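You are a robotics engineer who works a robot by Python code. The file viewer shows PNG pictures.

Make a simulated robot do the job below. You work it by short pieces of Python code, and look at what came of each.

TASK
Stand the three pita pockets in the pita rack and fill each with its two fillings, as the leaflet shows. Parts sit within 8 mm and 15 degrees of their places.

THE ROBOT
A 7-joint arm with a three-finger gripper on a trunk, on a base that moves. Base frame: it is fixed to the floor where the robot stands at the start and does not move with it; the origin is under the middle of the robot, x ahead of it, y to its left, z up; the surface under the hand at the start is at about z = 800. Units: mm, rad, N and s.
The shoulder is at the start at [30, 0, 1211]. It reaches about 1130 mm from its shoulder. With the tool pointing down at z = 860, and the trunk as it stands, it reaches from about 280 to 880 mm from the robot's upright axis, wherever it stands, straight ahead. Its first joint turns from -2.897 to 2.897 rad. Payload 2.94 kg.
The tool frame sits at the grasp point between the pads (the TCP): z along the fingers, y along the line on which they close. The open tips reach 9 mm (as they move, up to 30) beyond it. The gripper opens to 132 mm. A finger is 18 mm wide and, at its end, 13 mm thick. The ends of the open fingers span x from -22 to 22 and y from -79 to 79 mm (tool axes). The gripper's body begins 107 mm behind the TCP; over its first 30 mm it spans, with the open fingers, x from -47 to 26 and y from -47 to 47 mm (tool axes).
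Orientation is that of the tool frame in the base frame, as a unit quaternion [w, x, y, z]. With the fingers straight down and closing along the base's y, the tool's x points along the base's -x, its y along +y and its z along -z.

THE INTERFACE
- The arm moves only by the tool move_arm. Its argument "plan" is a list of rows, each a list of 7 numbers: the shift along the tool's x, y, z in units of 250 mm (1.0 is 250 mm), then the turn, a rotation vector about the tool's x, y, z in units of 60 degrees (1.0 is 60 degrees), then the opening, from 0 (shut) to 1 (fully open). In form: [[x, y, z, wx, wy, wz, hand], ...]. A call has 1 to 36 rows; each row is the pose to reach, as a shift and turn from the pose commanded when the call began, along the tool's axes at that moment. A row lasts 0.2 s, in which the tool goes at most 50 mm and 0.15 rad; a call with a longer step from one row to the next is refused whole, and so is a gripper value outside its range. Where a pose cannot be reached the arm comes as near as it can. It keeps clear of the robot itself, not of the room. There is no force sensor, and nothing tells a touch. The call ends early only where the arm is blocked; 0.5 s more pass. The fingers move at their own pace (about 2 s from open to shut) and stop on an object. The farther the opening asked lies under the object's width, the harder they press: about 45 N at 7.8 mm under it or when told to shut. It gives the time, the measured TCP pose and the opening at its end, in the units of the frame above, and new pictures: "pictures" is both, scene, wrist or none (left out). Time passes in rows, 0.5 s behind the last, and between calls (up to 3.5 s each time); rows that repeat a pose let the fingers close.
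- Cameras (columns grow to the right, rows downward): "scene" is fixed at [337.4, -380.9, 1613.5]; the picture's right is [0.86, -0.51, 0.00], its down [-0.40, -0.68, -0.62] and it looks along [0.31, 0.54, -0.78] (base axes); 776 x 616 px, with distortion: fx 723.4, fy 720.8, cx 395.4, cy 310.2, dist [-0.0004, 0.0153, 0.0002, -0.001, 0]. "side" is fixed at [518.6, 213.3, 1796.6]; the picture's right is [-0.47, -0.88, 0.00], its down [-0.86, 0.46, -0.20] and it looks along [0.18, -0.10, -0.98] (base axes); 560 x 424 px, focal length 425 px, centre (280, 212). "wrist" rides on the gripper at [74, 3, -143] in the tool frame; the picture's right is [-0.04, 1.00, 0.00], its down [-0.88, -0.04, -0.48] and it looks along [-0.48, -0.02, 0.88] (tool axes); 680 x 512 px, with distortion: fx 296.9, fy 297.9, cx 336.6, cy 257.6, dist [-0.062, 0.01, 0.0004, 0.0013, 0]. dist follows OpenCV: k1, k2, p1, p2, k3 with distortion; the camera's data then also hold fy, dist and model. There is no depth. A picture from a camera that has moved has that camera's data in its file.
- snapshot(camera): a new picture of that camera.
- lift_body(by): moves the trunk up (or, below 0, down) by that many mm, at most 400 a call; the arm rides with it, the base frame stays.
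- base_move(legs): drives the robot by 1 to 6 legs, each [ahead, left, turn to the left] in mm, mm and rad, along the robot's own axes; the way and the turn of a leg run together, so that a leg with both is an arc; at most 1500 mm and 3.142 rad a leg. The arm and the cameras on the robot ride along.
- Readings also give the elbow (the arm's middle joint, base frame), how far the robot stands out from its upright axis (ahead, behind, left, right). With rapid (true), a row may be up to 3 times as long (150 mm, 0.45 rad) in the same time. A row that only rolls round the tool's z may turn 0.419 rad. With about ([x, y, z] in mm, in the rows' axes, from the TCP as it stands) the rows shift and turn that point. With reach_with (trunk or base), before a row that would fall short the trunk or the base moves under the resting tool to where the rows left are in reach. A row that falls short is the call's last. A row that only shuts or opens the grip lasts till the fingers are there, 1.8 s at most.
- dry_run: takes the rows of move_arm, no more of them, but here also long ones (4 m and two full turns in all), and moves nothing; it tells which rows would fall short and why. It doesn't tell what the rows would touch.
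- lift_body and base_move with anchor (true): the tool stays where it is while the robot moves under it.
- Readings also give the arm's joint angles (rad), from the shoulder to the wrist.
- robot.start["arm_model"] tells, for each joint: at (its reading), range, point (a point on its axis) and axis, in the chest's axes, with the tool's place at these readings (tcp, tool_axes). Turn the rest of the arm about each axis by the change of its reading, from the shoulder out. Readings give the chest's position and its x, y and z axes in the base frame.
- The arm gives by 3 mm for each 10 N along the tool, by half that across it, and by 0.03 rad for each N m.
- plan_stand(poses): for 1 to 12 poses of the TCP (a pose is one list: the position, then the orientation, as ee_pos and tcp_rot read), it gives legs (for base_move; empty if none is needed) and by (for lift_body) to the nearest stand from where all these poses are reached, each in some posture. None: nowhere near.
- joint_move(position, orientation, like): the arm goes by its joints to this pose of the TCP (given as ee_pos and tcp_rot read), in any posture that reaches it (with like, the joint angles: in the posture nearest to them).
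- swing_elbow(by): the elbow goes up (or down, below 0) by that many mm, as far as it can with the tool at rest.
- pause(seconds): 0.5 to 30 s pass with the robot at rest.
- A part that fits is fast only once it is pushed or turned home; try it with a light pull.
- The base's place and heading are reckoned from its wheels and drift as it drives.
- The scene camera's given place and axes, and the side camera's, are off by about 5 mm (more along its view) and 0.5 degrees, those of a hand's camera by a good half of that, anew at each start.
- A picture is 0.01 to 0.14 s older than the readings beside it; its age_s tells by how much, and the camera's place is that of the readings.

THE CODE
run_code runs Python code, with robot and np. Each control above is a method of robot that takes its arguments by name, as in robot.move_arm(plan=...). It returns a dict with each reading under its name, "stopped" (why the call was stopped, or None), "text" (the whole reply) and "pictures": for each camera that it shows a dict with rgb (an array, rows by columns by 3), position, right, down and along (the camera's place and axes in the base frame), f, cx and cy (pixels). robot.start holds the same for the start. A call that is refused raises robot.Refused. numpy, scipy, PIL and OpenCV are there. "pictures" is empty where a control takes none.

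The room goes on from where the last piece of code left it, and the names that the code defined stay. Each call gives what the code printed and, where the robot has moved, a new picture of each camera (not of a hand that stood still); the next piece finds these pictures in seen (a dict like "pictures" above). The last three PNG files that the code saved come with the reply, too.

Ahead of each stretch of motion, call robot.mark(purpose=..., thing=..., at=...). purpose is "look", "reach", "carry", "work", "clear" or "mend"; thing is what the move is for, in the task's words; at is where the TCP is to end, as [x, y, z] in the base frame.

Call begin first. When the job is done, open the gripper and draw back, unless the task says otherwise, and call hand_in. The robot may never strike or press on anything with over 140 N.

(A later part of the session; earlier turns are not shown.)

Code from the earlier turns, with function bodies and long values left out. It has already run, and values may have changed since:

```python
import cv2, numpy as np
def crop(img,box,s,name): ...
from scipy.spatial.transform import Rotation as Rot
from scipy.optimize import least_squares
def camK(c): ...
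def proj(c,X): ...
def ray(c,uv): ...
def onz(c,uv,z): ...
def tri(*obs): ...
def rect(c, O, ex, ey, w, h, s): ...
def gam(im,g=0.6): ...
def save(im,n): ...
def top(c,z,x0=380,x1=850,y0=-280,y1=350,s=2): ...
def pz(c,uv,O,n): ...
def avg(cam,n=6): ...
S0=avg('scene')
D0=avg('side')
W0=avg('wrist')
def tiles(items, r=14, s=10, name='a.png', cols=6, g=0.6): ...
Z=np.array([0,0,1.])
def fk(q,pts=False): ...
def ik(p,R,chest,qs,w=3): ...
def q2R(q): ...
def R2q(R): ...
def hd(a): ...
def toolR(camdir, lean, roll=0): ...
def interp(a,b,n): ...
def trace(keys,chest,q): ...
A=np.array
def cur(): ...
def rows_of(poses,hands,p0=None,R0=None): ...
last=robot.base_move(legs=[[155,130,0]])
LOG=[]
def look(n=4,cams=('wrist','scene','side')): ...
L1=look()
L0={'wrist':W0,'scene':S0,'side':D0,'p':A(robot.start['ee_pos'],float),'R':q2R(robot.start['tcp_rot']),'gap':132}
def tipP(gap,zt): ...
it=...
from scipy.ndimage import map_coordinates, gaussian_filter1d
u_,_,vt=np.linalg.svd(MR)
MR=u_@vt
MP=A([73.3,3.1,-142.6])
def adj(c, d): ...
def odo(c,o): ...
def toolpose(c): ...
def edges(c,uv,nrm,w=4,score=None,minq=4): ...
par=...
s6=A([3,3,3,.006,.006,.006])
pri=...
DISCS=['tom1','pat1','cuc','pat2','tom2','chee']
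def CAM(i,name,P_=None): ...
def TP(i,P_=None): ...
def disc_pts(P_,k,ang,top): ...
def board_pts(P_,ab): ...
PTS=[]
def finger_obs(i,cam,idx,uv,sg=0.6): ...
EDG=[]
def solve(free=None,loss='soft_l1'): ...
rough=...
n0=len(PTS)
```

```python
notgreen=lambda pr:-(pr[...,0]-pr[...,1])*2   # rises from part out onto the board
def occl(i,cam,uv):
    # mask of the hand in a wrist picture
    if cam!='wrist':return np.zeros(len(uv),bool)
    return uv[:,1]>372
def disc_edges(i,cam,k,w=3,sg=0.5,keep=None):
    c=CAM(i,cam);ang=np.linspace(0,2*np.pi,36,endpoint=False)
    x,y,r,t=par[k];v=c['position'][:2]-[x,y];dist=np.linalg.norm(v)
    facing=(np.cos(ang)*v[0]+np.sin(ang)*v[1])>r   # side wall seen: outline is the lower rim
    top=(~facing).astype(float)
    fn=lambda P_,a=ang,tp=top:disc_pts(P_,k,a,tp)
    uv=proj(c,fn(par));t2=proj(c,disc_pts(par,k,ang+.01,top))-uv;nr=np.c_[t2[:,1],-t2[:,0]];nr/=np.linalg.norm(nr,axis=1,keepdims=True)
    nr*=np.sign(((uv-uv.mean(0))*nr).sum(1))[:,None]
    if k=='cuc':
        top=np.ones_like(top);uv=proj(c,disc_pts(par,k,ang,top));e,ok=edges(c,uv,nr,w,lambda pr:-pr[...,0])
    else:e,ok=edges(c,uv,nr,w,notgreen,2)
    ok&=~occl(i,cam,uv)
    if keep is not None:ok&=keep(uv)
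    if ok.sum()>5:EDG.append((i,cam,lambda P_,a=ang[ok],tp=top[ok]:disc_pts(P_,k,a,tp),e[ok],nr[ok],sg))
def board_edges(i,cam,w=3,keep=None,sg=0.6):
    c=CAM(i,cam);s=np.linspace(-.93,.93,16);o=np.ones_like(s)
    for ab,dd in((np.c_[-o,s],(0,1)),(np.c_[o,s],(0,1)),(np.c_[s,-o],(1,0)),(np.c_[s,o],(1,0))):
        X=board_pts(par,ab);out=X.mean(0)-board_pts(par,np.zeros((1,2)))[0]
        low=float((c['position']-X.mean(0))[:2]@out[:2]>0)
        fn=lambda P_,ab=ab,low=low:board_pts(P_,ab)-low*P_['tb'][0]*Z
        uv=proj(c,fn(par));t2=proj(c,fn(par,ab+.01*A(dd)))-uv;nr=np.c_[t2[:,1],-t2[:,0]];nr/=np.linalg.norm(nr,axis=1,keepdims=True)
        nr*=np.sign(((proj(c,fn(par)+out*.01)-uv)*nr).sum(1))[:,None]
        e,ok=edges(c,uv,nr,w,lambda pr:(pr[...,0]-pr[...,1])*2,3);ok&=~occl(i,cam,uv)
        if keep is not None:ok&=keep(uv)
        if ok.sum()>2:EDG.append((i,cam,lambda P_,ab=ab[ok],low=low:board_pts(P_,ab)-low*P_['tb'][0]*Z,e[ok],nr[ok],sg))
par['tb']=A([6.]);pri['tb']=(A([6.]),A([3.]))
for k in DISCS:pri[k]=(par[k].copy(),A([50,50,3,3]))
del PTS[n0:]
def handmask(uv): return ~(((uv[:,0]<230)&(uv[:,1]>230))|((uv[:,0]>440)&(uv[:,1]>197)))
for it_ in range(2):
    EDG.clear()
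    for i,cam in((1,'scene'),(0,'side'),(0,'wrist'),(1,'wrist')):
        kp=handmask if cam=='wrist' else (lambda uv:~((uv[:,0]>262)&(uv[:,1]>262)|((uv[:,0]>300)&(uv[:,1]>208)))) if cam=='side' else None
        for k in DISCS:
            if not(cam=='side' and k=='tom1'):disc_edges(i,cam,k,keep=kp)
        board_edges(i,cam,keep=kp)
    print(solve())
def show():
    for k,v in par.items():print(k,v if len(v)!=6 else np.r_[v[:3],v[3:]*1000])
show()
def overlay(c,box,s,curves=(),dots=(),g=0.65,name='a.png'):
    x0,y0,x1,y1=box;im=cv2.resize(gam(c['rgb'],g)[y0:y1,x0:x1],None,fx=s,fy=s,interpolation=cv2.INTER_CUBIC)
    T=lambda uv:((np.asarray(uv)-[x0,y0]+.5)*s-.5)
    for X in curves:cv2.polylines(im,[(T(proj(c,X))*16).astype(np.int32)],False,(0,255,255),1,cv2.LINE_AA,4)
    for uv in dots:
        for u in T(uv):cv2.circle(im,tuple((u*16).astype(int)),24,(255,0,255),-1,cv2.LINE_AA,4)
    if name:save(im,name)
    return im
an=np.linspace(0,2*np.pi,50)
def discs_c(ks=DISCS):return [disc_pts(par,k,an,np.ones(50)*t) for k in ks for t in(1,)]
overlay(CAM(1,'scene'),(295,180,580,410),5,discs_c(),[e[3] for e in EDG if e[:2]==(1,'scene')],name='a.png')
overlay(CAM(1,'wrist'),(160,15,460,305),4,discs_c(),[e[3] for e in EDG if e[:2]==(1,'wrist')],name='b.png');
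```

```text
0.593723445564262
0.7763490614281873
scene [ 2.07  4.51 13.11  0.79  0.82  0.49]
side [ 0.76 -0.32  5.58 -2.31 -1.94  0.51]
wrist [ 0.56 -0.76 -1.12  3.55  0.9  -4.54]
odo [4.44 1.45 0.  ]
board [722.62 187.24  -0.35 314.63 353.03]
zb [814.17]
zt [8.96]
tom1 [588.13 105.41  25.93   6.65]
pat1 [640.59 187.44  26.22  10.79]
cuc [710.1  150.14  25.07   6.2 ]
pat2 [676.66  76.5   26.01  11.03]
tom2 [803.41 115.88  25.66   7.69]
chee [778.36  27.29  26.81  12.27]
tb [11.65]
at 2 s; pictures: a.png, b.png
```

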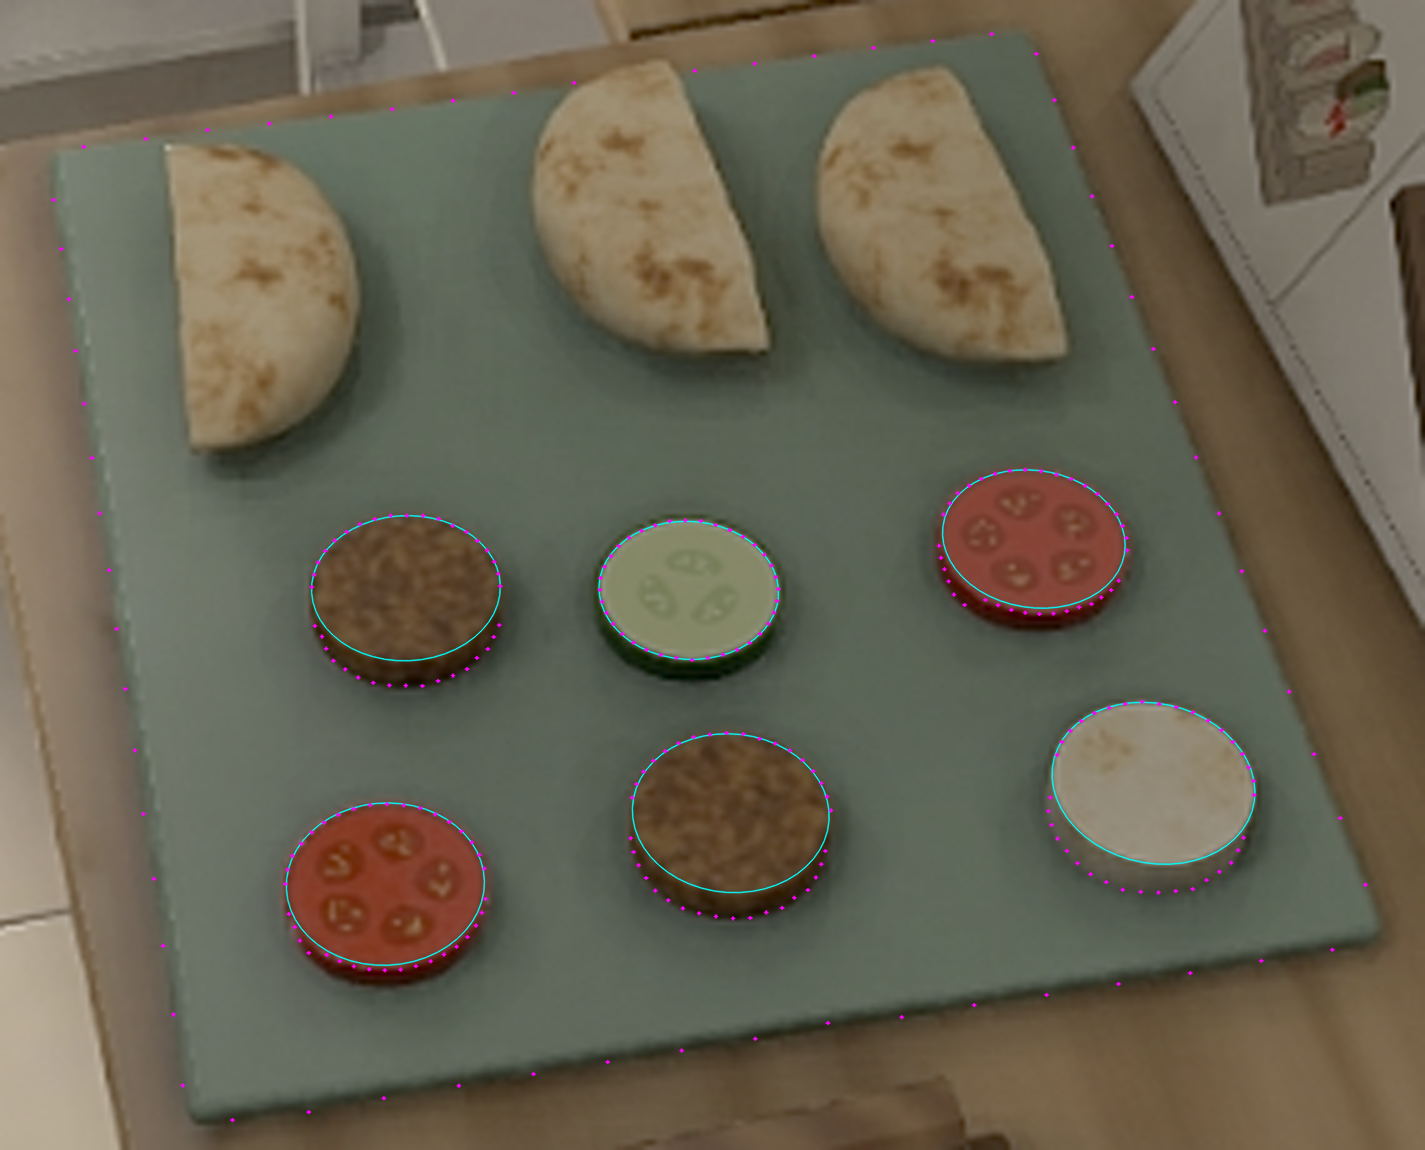

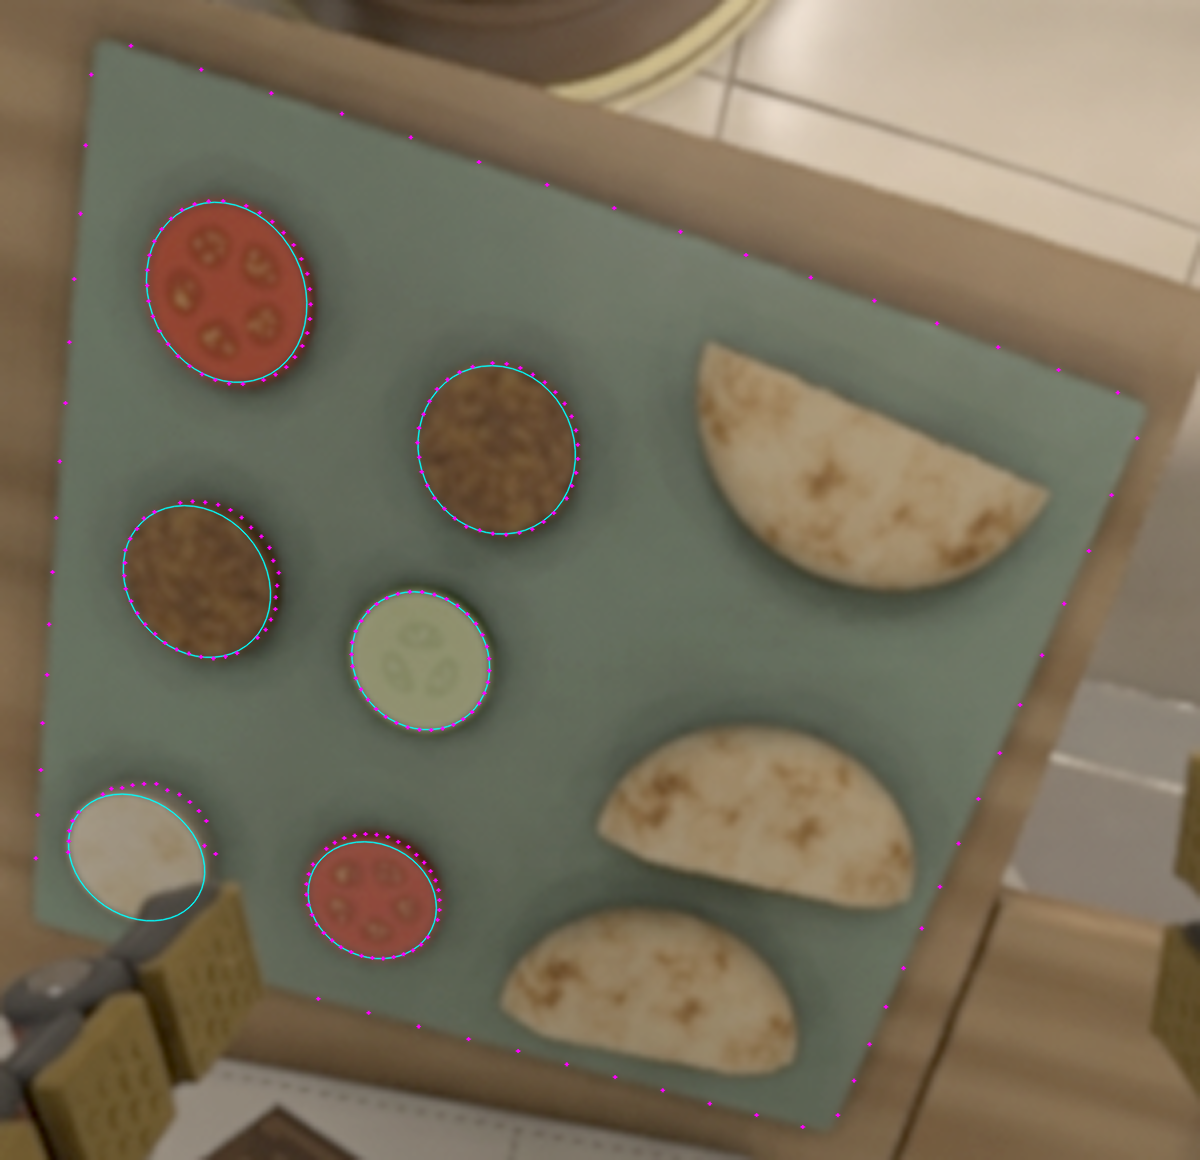

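```python
def pxs(box,s,*uv): return [((u+.5)/s-.5+box[0],(v+.5)/s-.5+box[1]) for u,v in uv]
w=pxs((160,15),4,(708,341),(1050,492),(597,830),(499,1003));sc=pxs((295,180),5,(193,451),(165,146),(769,350),(1068,355))
for a_,b_ in zip(w,sc):print(tri((CAM(1,'wrist'),a_),(CAM(1,'scene'),b_)))
from scipy.interpolate import CubicSpline, PchipInterpolator
from scipy.spatial.transform import RotationSpline, Slerp
def path(keys,hands=None,vmax=42,wmax=0.135,blend=0.35,ramp=2.5,h0=None,vend=None):
    """keys: list of (p,R) after the present pose; corners rounded; eased in and out"""
    p0,R0=cur();K=[(p0,R0)]+list(keys)
    H=[HAND if h0 is None else h0]+list(hands if hands is not None else [HAND]*len(keys))
    L=[max(np.linalg.norm(b[0]-a[0])/vmax,Rot.from_matrix(a[1].T@b[1]).magnitude()/wmax,1e-3) for a,b in zip(K[:-1],K[1:])]
    S=np.r_[0,np.cumsum(L)];sl=Slerp(S,Rot.from_matrix([k[1] for k in K]));PP=A([k[0] for k in K])
    lin=lambda s:(A([np.interp(s,S,PP[:,j]) for j in range(3)]),sl(np.clip(s,0,S[-1])).as_matrix())
    def mix(a,b,t):return a[0]+(b[0]-a[0])*t,a[1]@Rot.from_rotvec(Rot.from_matrix(a[1].T@b[1]).as_rotvec()*t).as_matrix()
    def at(s):
        for j in range(1,len(K)-1):
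            a,b=blend*L[j-1],blend*L[j];m=min(a,b);a=min(a,2*m);b=min(b,2*m)
            if S[j]-a<s<S[j]+b:
                t=(s-S[j]+a)/(a+b);return mix(mix(lin(S[j]-a),K[j],t),mix(K[j],lin(S[j]+b),t),t)
        return lin(s)
    for n in range(max(2,int(np.ceil(S[-1]))),80):
        t=(np.arange(n)+.5);v=np.minimum(1,np.minimum(t,n-t)/ramp)
        if v.sum()<S[-1]:continue
        ss=np.cumsum(v)/v.sum()*S[-1];ps=[at(s) for s in ss];al=[(p0,R0)]+ps
        if all(np.linalg.norm(b[0]-a[0])<49 and Rot.from_matrix(a[1].T@b[1]).magnitude()<.147 for a,b in zip(al[:-1],al[1:])):break
    return ps,[float(np.interp(s,S,H)) for s in ss]
HAND=1.0
def go(keys,hands=None,dry=False,**kw):
    global last,HAND
    ps,hs=path(keys,hands,**kw);rows=rows_of(ps,hs)
    if dry:
        print(len(rows),'rows',robot.dry_run(plan=rows)['text']);return ps
    last=robot.move_arm(plan=rows);HAND=hs[-1];p,R=cur()
    print(len(rows),'rows; stopped',last['stopped'],'pos',p,'err',p-ps[-1][0],'rot err mrad',1000*Rot.from_matrix(R@ps[-1][1].T).as_rotvec(),'gap',last['finger_gap'],'q',last['joint angles'],'chest',last['chest position'])
    if last['stopped']:print(last['text'])
def grip(h,n=1):
    global last,HAND
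    last=robot.move_arm(plan=[[0,0,0,0,0,0,float(h)]]*n);HAND=h;print('gap',last['finger_gap'],last['stopped'],cur()[0])
R1=toolR(157,30);g1=A([642,316,838.])
pre=g1-R1[:,2]*45+Z*25
ps=go([(pre,R1)],dry=True);print(pre)
```

```text
(array([611.32, 259.19, 828.72]), [0.2507039534564529, 0.25070395345670593])
(array([660.34, 370.45, 833.21]), [0.4959838759344233, 0.49598387593440413])
(array([775.01, 209.5 , 828.49]), [0.10888853813783816, 0.10888853813764485])
(array([847.91, 162.62, 829.99]), [0.15168246060122703, 0.15168246060139517])
8 rows every row is in reach
[621.29 324.79 901.97]
at 2 s; pictures: scene, wrist, side
```

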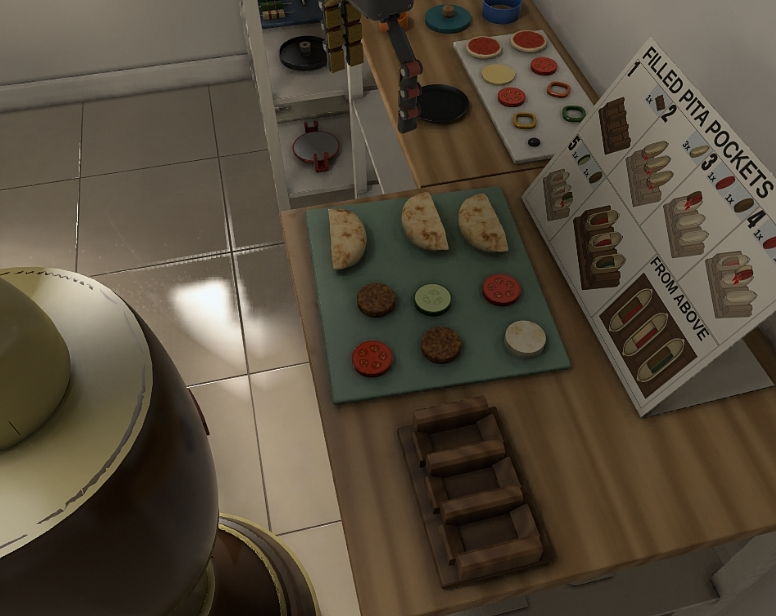

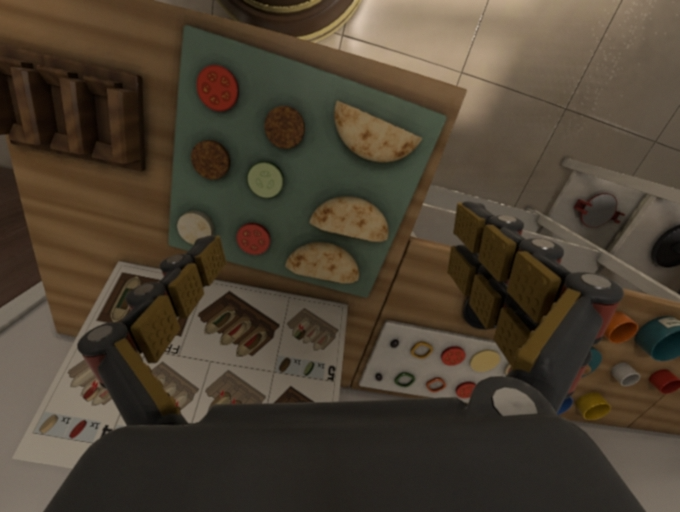

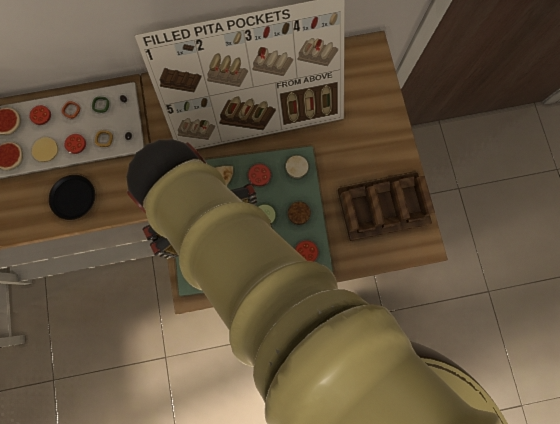

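```python
R1=toolR(156.3,30);pre=A([626.,319.5,895])
robot.mark(purpose='reach',thing='pita pocket',at=[645,311,836])
go([(pre,R1)],vmax=36)
L2=look()
crop(gam(L2['wrist']['rgb'],.7),(170,110,510,370),5,'a.png')
crop(gam(L2['scene']['rgb'],.7),(240,120,420,310),7,'b.png')
```

```text
9 rows; stopped None pos [627.1 317.5 894.9] err [ 1.1 -2.  -0.1] rot err mrad [-4.7   7.86  1.02] gap 132.0 q [-0.648, -0.241, 1.414, 1.489, -1.162, 0.494, 2.11] chest [160.7, 133.3, 1210.0]
at 5 s; pictures: scene, wrist, side, a.png, b.png
```

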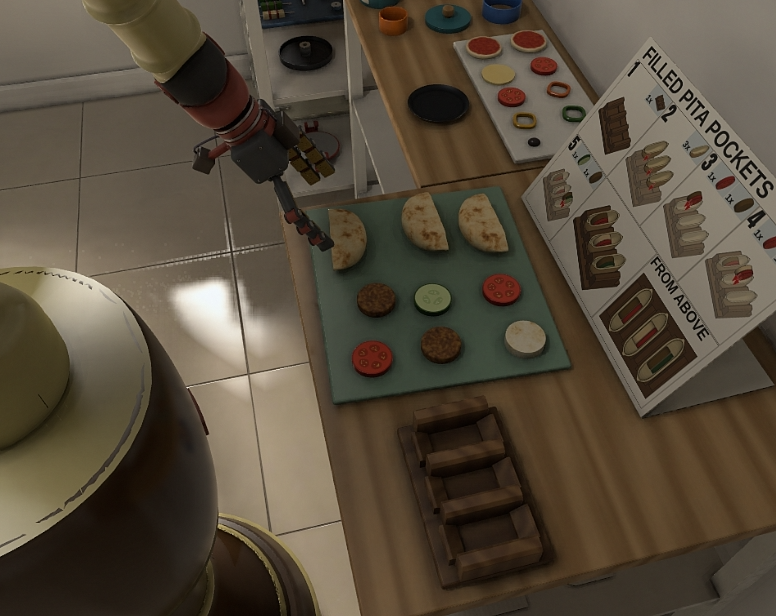

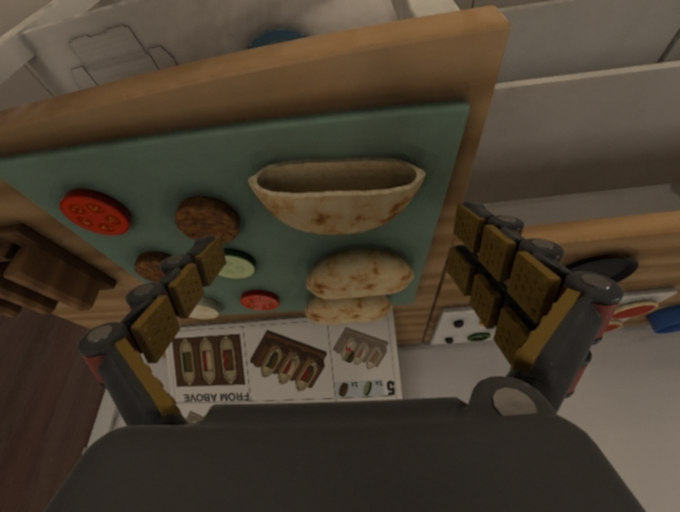

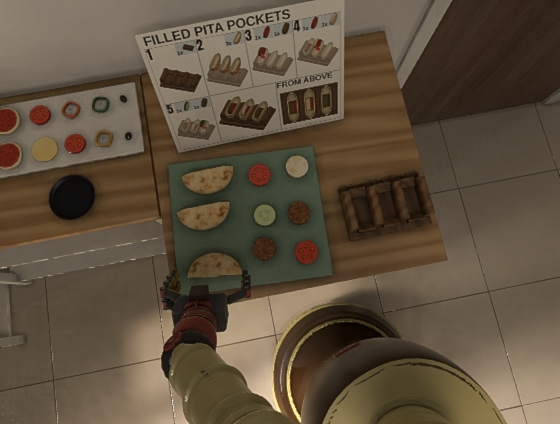

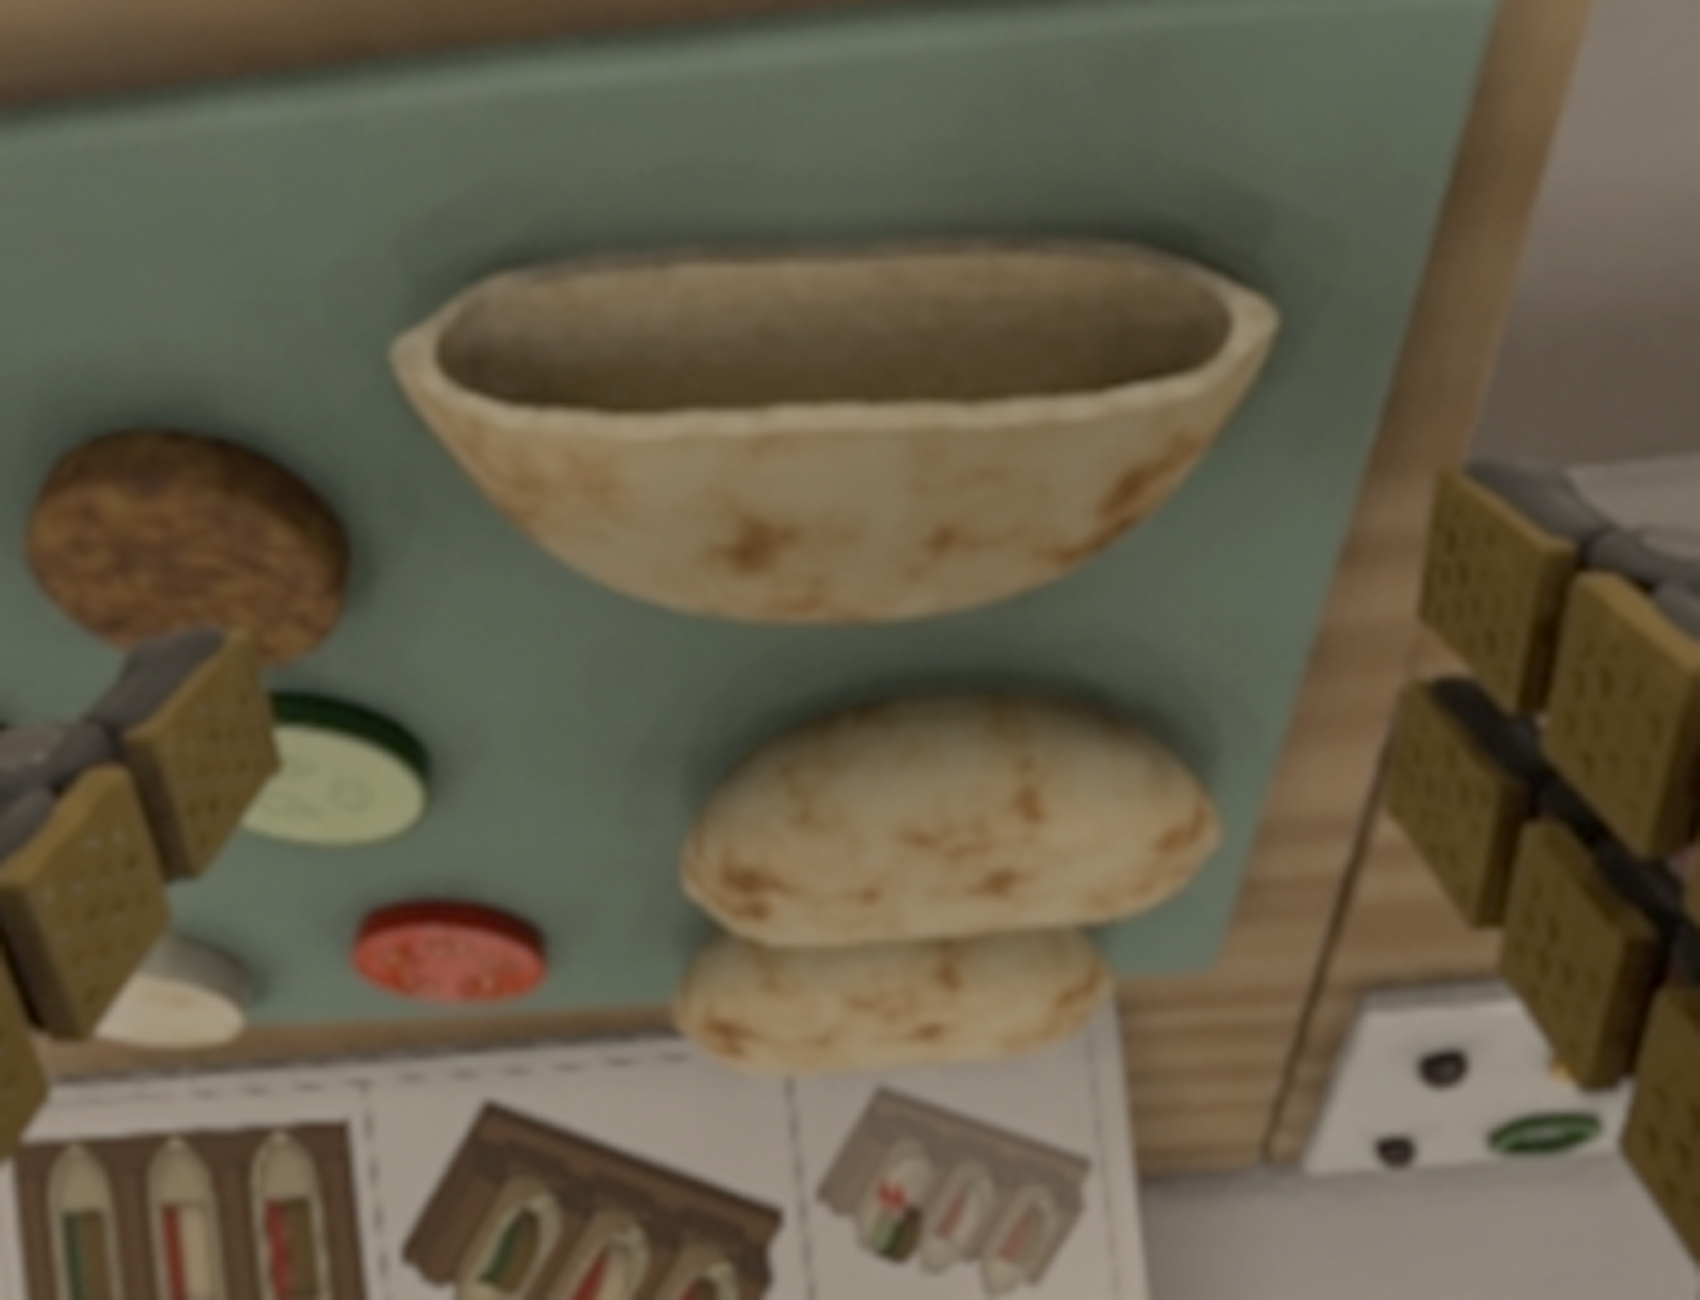

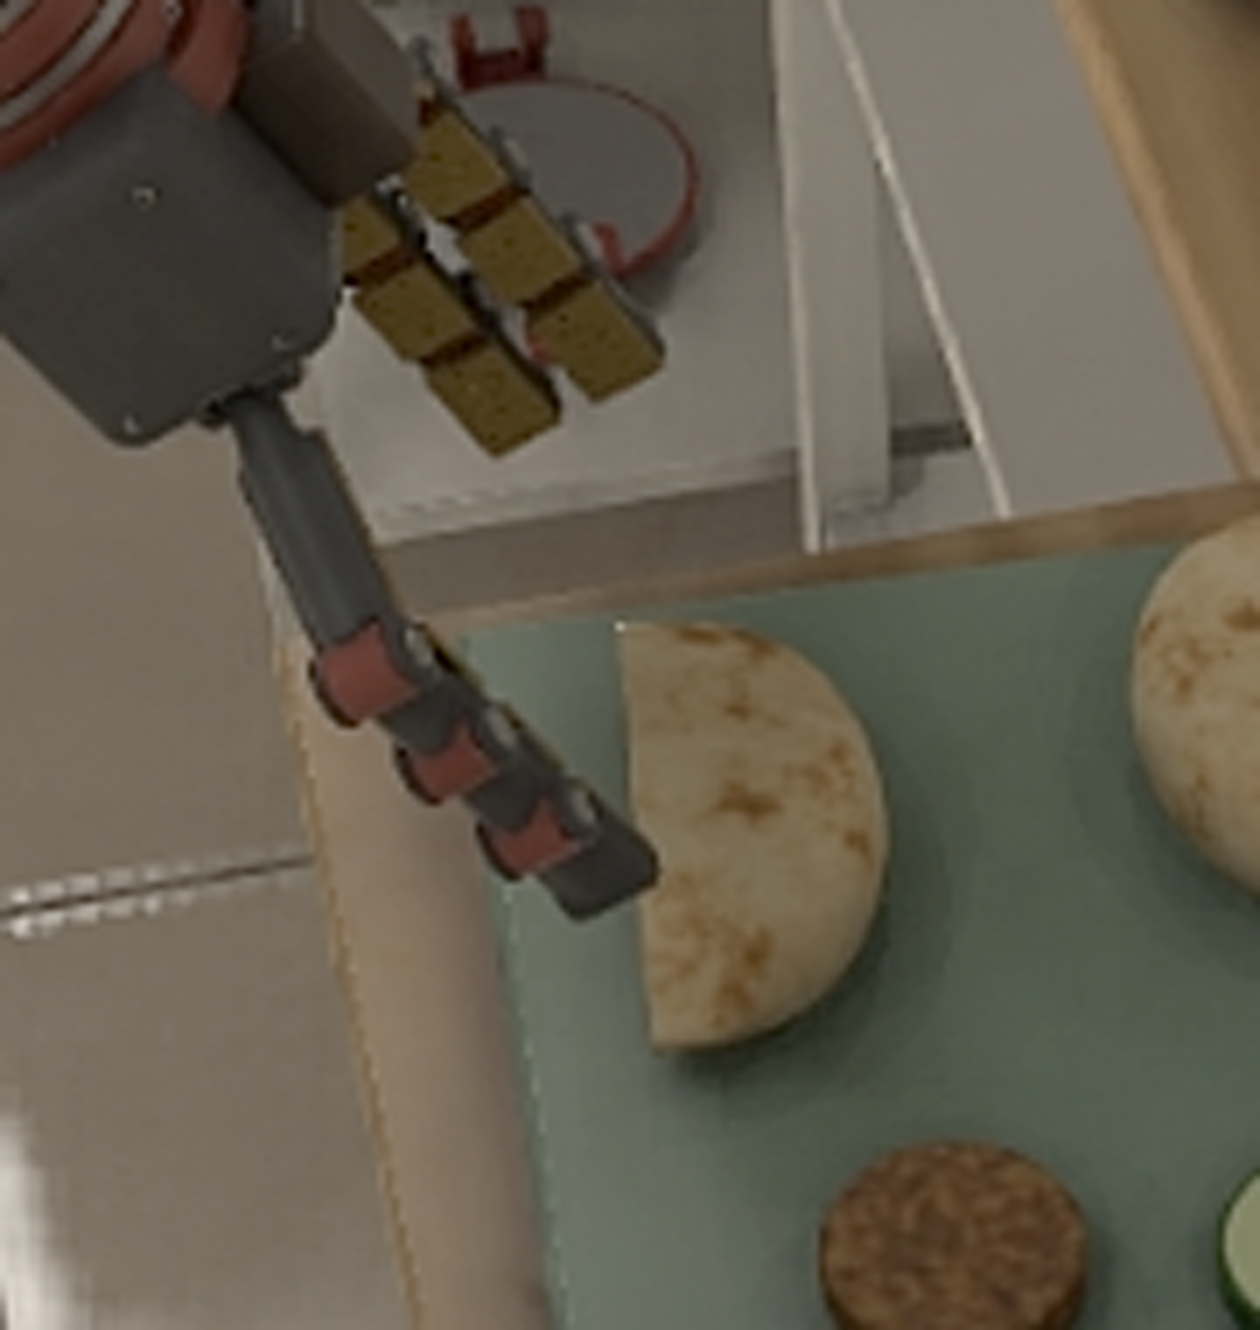

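```python
finger_obs(2,'scene',[0,1,2,3],pxs((240,120),7,(497,458),(556,420),(597,404),(661,364)),0.8)
def addpt(name,obs,sg=0.6):
    if name not in par:par[name]=tri(*[(CAM(i,c),u) for i,c,u in obs])[0]
    for i,c,u in obs:PTS.append((i,c,lambda P_,n=name:P_[n][None],A([u],float),sg))
w1=lambda u,v:(1,'wrist',pxs((160,15),4,(u,v))[0]);w2=lambda u,v:(2,'wrist',pxs((170,110),5,(u,v))[0]);s1=lambda u,v:(1,'scene',pxs((295,180),5,(u,v))[0])
addpt('p1a',[w1(708,341),w2(391,350),s1(193,451)]);addpt('p1b',[w1(1050,492),w2(1279,318),s1(165,146)])
addpt('sp1',[w1(824,478),w2(750,546),s1(256,273)]);addpt('sp2',[w1(901,514),w2(942,540),s1(253,206)])
addpt('sp3',[w1(803,831),w2(998,881),s1(621,141)]);addpt('sp4',[w1(690,1009),w2(928,1031),s1(911,150)])
addpt('sp5',[w1(842,775),w2(1029,802)],1.)
chroma=lambda pr:-(pr[...,0]-pr[...,1])/(pr.sum(-1)+30)*500
def disc_edges(i,cam,k,w=3,sg=0.5,keep=None):
    c=CAM(i,cam);ang=np.linspace(0,2*np.pi,36,endpoint=False)
    x,y,r,t=par[k];v=c['position'][:2]-[x,y]
    facing=(np.cos(ang)*v[0]+np.sin(ang)*v[1])>r
    def add(top,sel,score,sg,w=w):
        uv=proj(c,disc_pts(par,k,ang,top));t2=proj(c,disc_pts(par,k,ang+.01,top))-uv;nr=np.c_[t2[:,1],-t2[:,0]];nr/=np.linalg.norm(nr,axis=1,keepdims=True)
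        nr*=np.sign(((uv-uv.mean(0))*nr).sum(1))[:,None]
        e,ok=edges(c,uv,nr,w,score,2);ok&=sel&~occl(i,cam,uv)
        if keep is not None:ok&=keep(uv)
        if ok.sum()>3:EDG.append((i,cam,lambda P_,a=ang[ok],tp=top[ok]:disc_pts(P_,k,a,tp),e[ok],nr[ok],sg))
    one=np.ones(36);al=one>0
    if k=='cuc':add(one,al,lambda pr:-pr[...,0],sg)
    elif k=='chee':add(one,al,lambda pr:-pr[...,0],sg)
    elif k[:3]=='tom':add(one,al,lambda pr:-pr[...,0],sg)
    else:add((~facing)*1.,al,chroma,2*sg)
    if k in('cuc','tom1','tom2'):
        wall=np.linalg.norm(proj(c,disc_pts(par,k,ang,one))-proj(c,disc_pts(par,k,ang,0*one)),axis=1)
        strong=(np.cos(ang)*v[0]+np.sin(ang)*v[1])>0.7*np.linalg.norm(v)
        add(0*one,strong&(wall>3),lambda pr:pr[...,2]+(pr[...,1] if k!='cuc' else 0),2*sg,w=2)
def board_edges(i,cam,w=3,keep=None,sg=0.8):
    c=CAM(i,cam);s=np.linspace(-.93,.93,16);o=np.ones_like(s)
    for ab,dd in((np.c_[-o,s],(0,1)),(np.c_[o,s],(0,1)),(np.c_[s,-o],(1,0)),(np.c_[s,o],(1,0))):
        X=board_pts(par,ab);out=X.mean(0)-board_pts(par,np.zeros((1,2)))[0]
        low=float((c['position']-X.mean(0))[:2]@out[:2]>0)
        fn=lambda P_,ab=ab,low=low:board_pts(P_,ab)-low*P_['tb'][0]*Z
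        uv=proj(c,fn(par));t2=proj(c,fn(par,ab+.01*A(dd)))-uv;nr=np.c_[t2[:,1],-t2[:,0]];nr/=np.linalg.norm(nr,axis=1,keepdims=True)
        nr*=np.sign(((proj(c,fn(par)+out*.01)-uv)*nr).sum(1))[:,None]
        e,ok=edges(c,uv,nr,w,lambda pr:-chroma(pr),3);ok&=~occl(i,cam,uv)
        if keep is not None:ok&=keep(uv)
        if ok.sum()>2:EDG.append((i,cam,lambda P_,ab=ab[ok],low=low:board_pts(P_,ab)-low*P_['tb'][0]*Z,e[ok],nr[ok],sg))
def jit(i):
    par['j%d'%i]=np.zeros(6);pri['j%d'%i]=(np.zeros(6),A([.4,.4,.4,.001,.001,.001]))
for i in range(3):jit(i)
for k in DISCS:par[k][3]=pri[k][0][3]
par['zb'][:]=810;par['tb'][:]=7
VIEWS=[(1,'scene',DISCS,None),(2,'side',DISCS,lambda uv:uv[:,1]<265),(0,'wrist',DISCS,handmask),(1,'wrist',DISCS,handmask),(2,'wrist',['tom1','pat1','cuc','tom2'],lambda uv:handmask(uv)&~((uv[:,0]>300)&(uv[:,0]<395)&(uv[:,1]>280)))]
def refit(n=2,w=3):
    for it_ in range(n):
        EDG.clear()
        for i,cam,ks,kp in VIEWS:
            for k in ks:disc_edges(i,cam,k,w=w,keep=kp)
            board_edges(i,cam,w=w,keep=kp)
        print(solve())
refit(3);show()
overlay(CAM(1,'scene'),(295,180,580,410),5,discs_c(),[e[3] for e in EDG if e[:2]==(1,'scene')],name='a.png')
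overlay(CAM(2,'wrist'),(0,80,490,340),4,discs_c(),[e[3] for e in EDG if e[:2]==(2,'wrist')],name='b.png');
```

```text
0.4530855555992089
0.4657815787604393
0.4696251311684478
scene [ 2.05  1.79  9.9   5.2   1.54 -1.  ]
side [ 0.51  0.45  0.68 -2.47 -2.26  1.52]
wrist [ 0.03 -0.05 -1.01 -0.39 -1.54 -4.68]
odo [3.28 0.93 0.  ]
board [723.05 187.93  -0.35 318.25 357.58]
zb [808.48]
zt [8.95]
tom1 [587.25 105.24  25.97   8.14]
pat1 [640.35 187.77  25.9   13.89]
cuc [709.95 150.46  25.24   8.76]
pat2 [676.61  76.63  25.61  14.31]
tom2 [803.49 115.93  26.17   8.69]
chee [778.51  27.26  26.93  14.39]
tb [6.78]
p1a [610.42 259.75 826.72]
p1b [660.24 373.06 828.18]
sp1 [651.2  295.25 846.08]
sp2 [663.37 320.3  845.55]
sp3 [771.56 288.37 845.55]
sp4 [844.66 242.05 845.35]
sp5 [753.15 302.28 839.28]
j0 [ 0.02  0.03  0.02  1.17 -0.3  -0.11]
j1 [ 0.16  0.08  0.02  0.05 -0.36  0.14]
j2 [-0.22 -0.02 -0.05 -1.05  0.99 -0.04]
at 5 s; pictures: a.png, b.png
```

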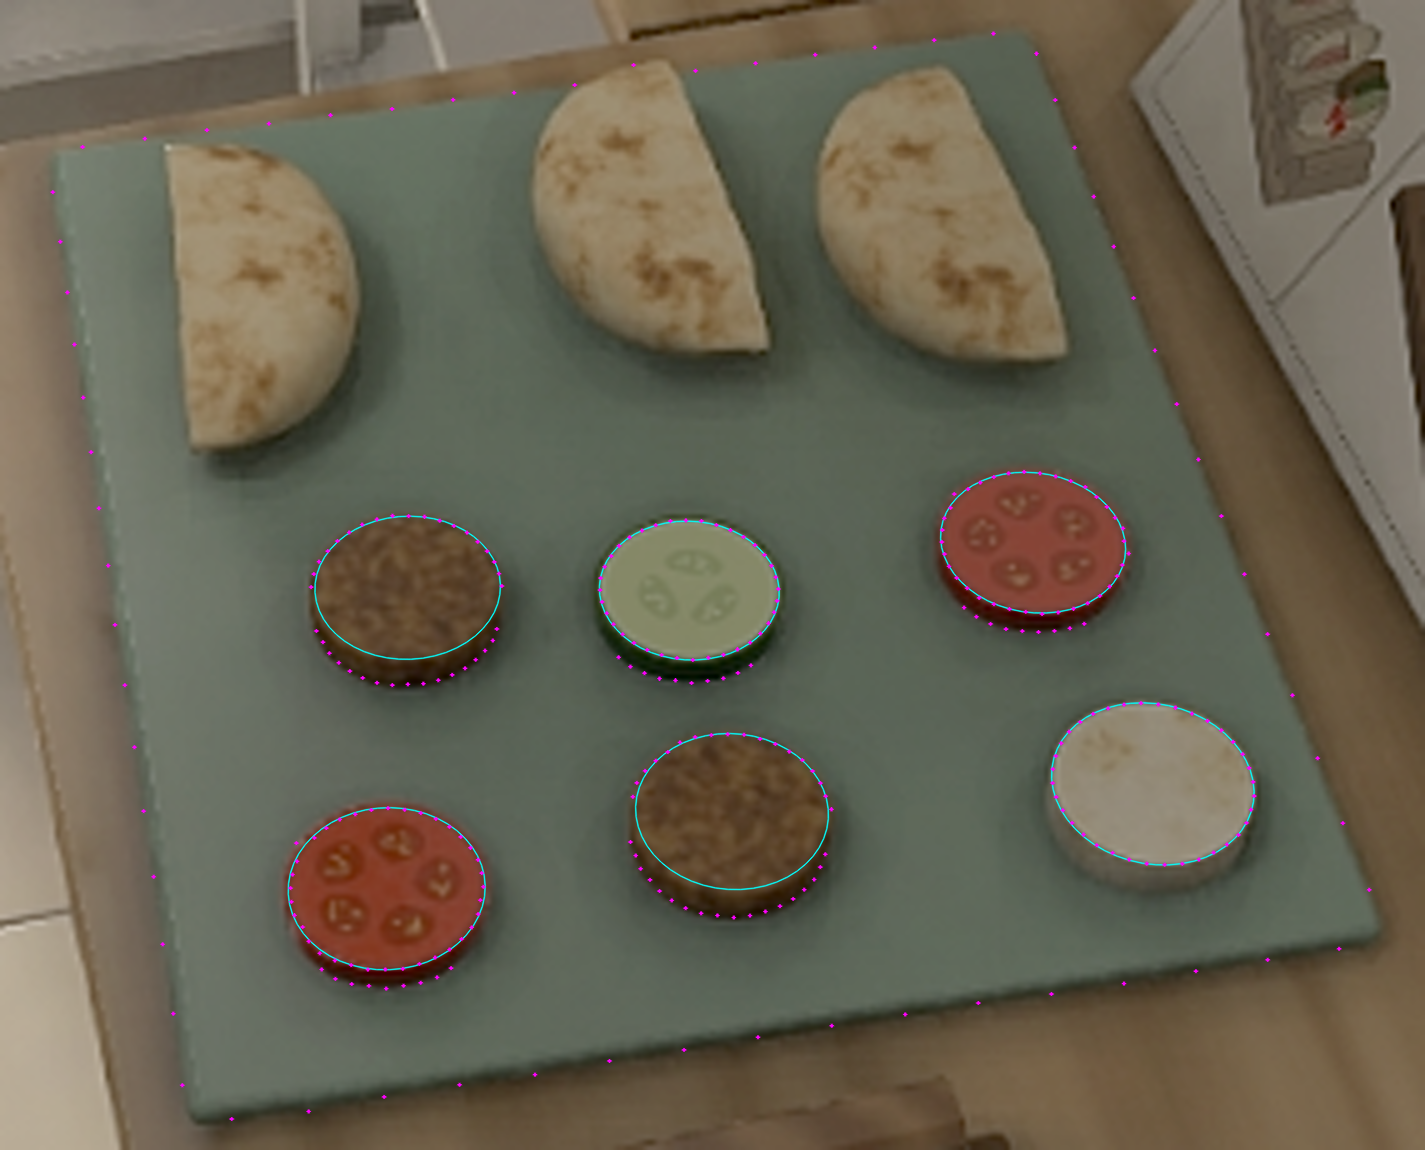

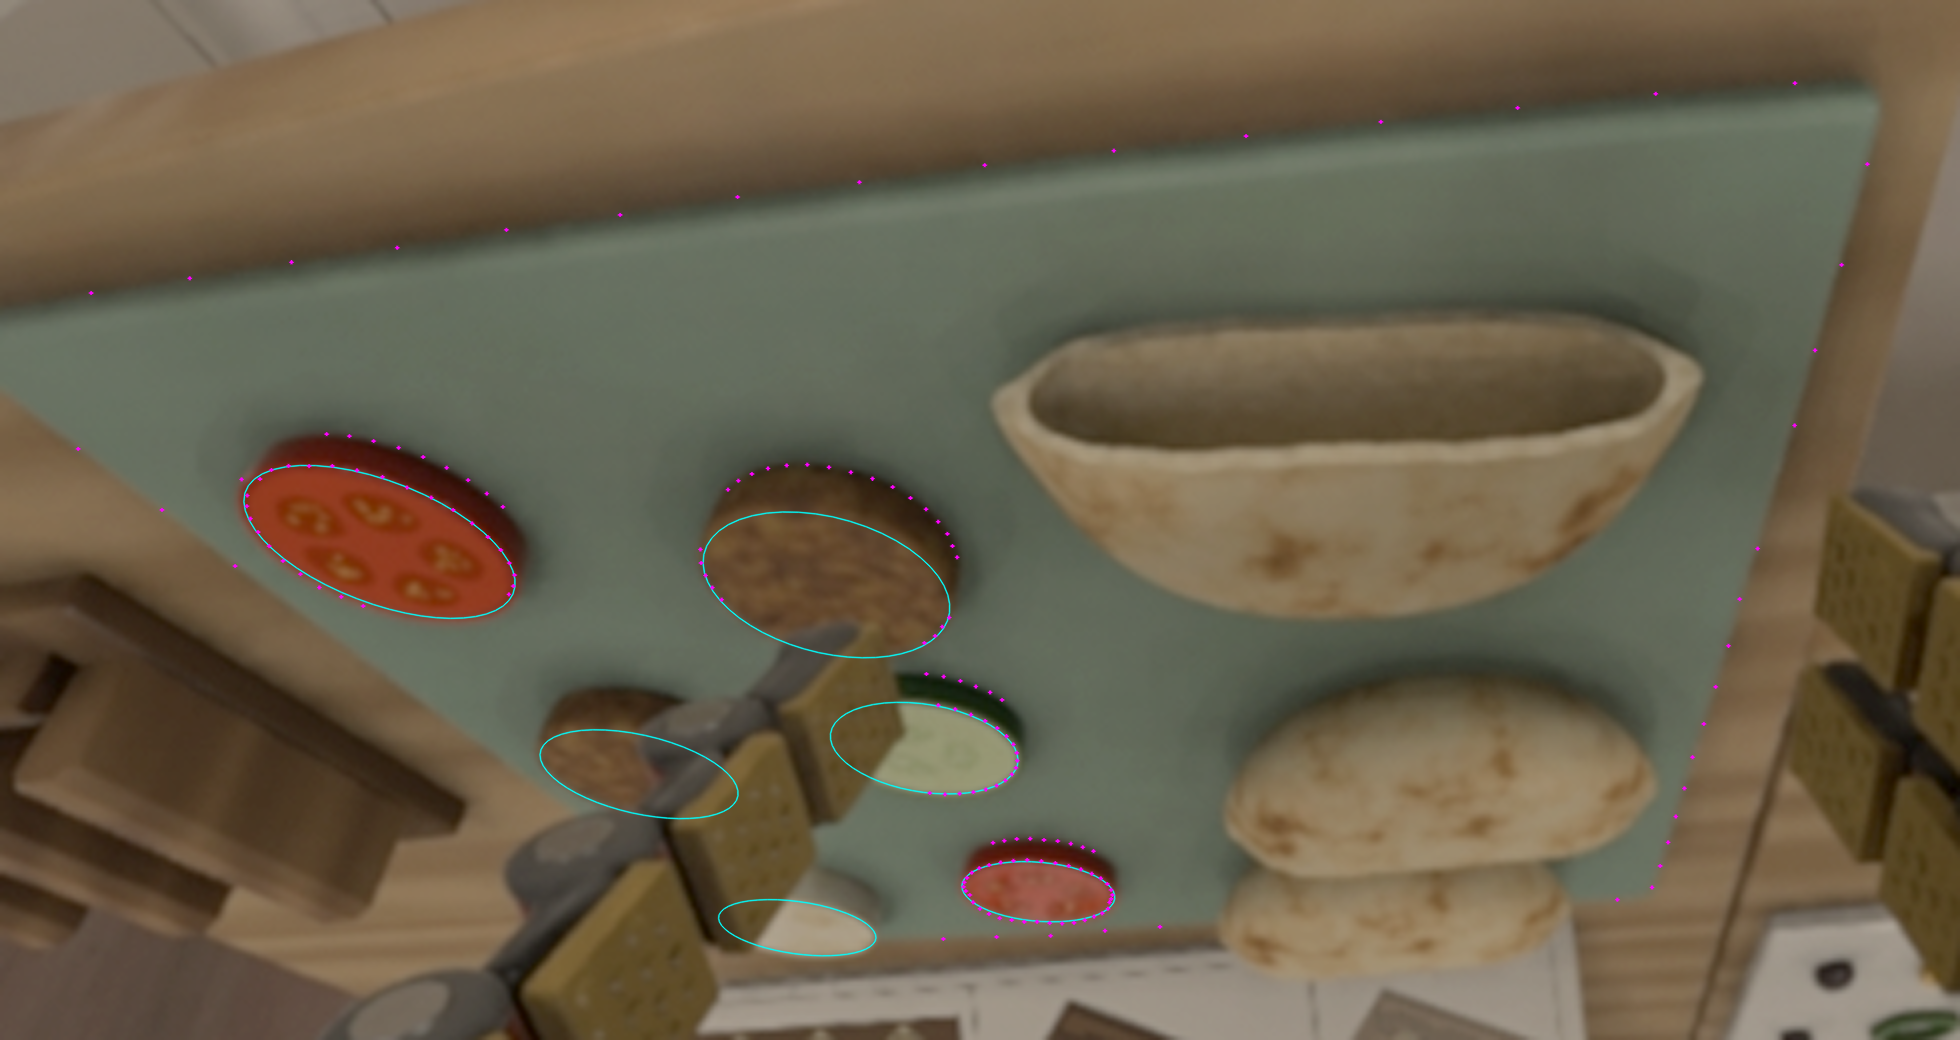

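```python
a_,b_=par['p1a'],par['p1b'];m1=(a_+b_)/2;e1=b_-a_;e1[2]=0;print(np.linalg.norm(e1),np.degrees(np.arctan2(e1[1],e1[0])),m1);e1/=np.linalg.norm(e1)
im=gam(rect(CAM(2,'wrist'),m1-e1*70+Z*25,e1,-Z,140,50,10),.7).copy()
for k in range(-20,25,5):cv2.line(im,(690,250-k*10),(710,250-k*10),(0,255,255),1)
for k in range(-60,65,10):cv2.line(im,(700+k*10,245),(700+k*10,255),(0,255,255),1)
save(im,'a.png')
def st(im):
    im=im.astype(float);return (np.clip((im-8)/130,0,1)**.75*255).astype(np.uint8)
crop(st(L2['scene']['rgb']),(385,385,565,600),6,'b.png')
crop(st(W0['rgb']),(95,140,265,270),8,'c.png')
```

```text
123.77885836170981 66.2653520407836 [635.33 316.4  827.45]
at 5 s; pictures: a.png, b.png, c.png
```

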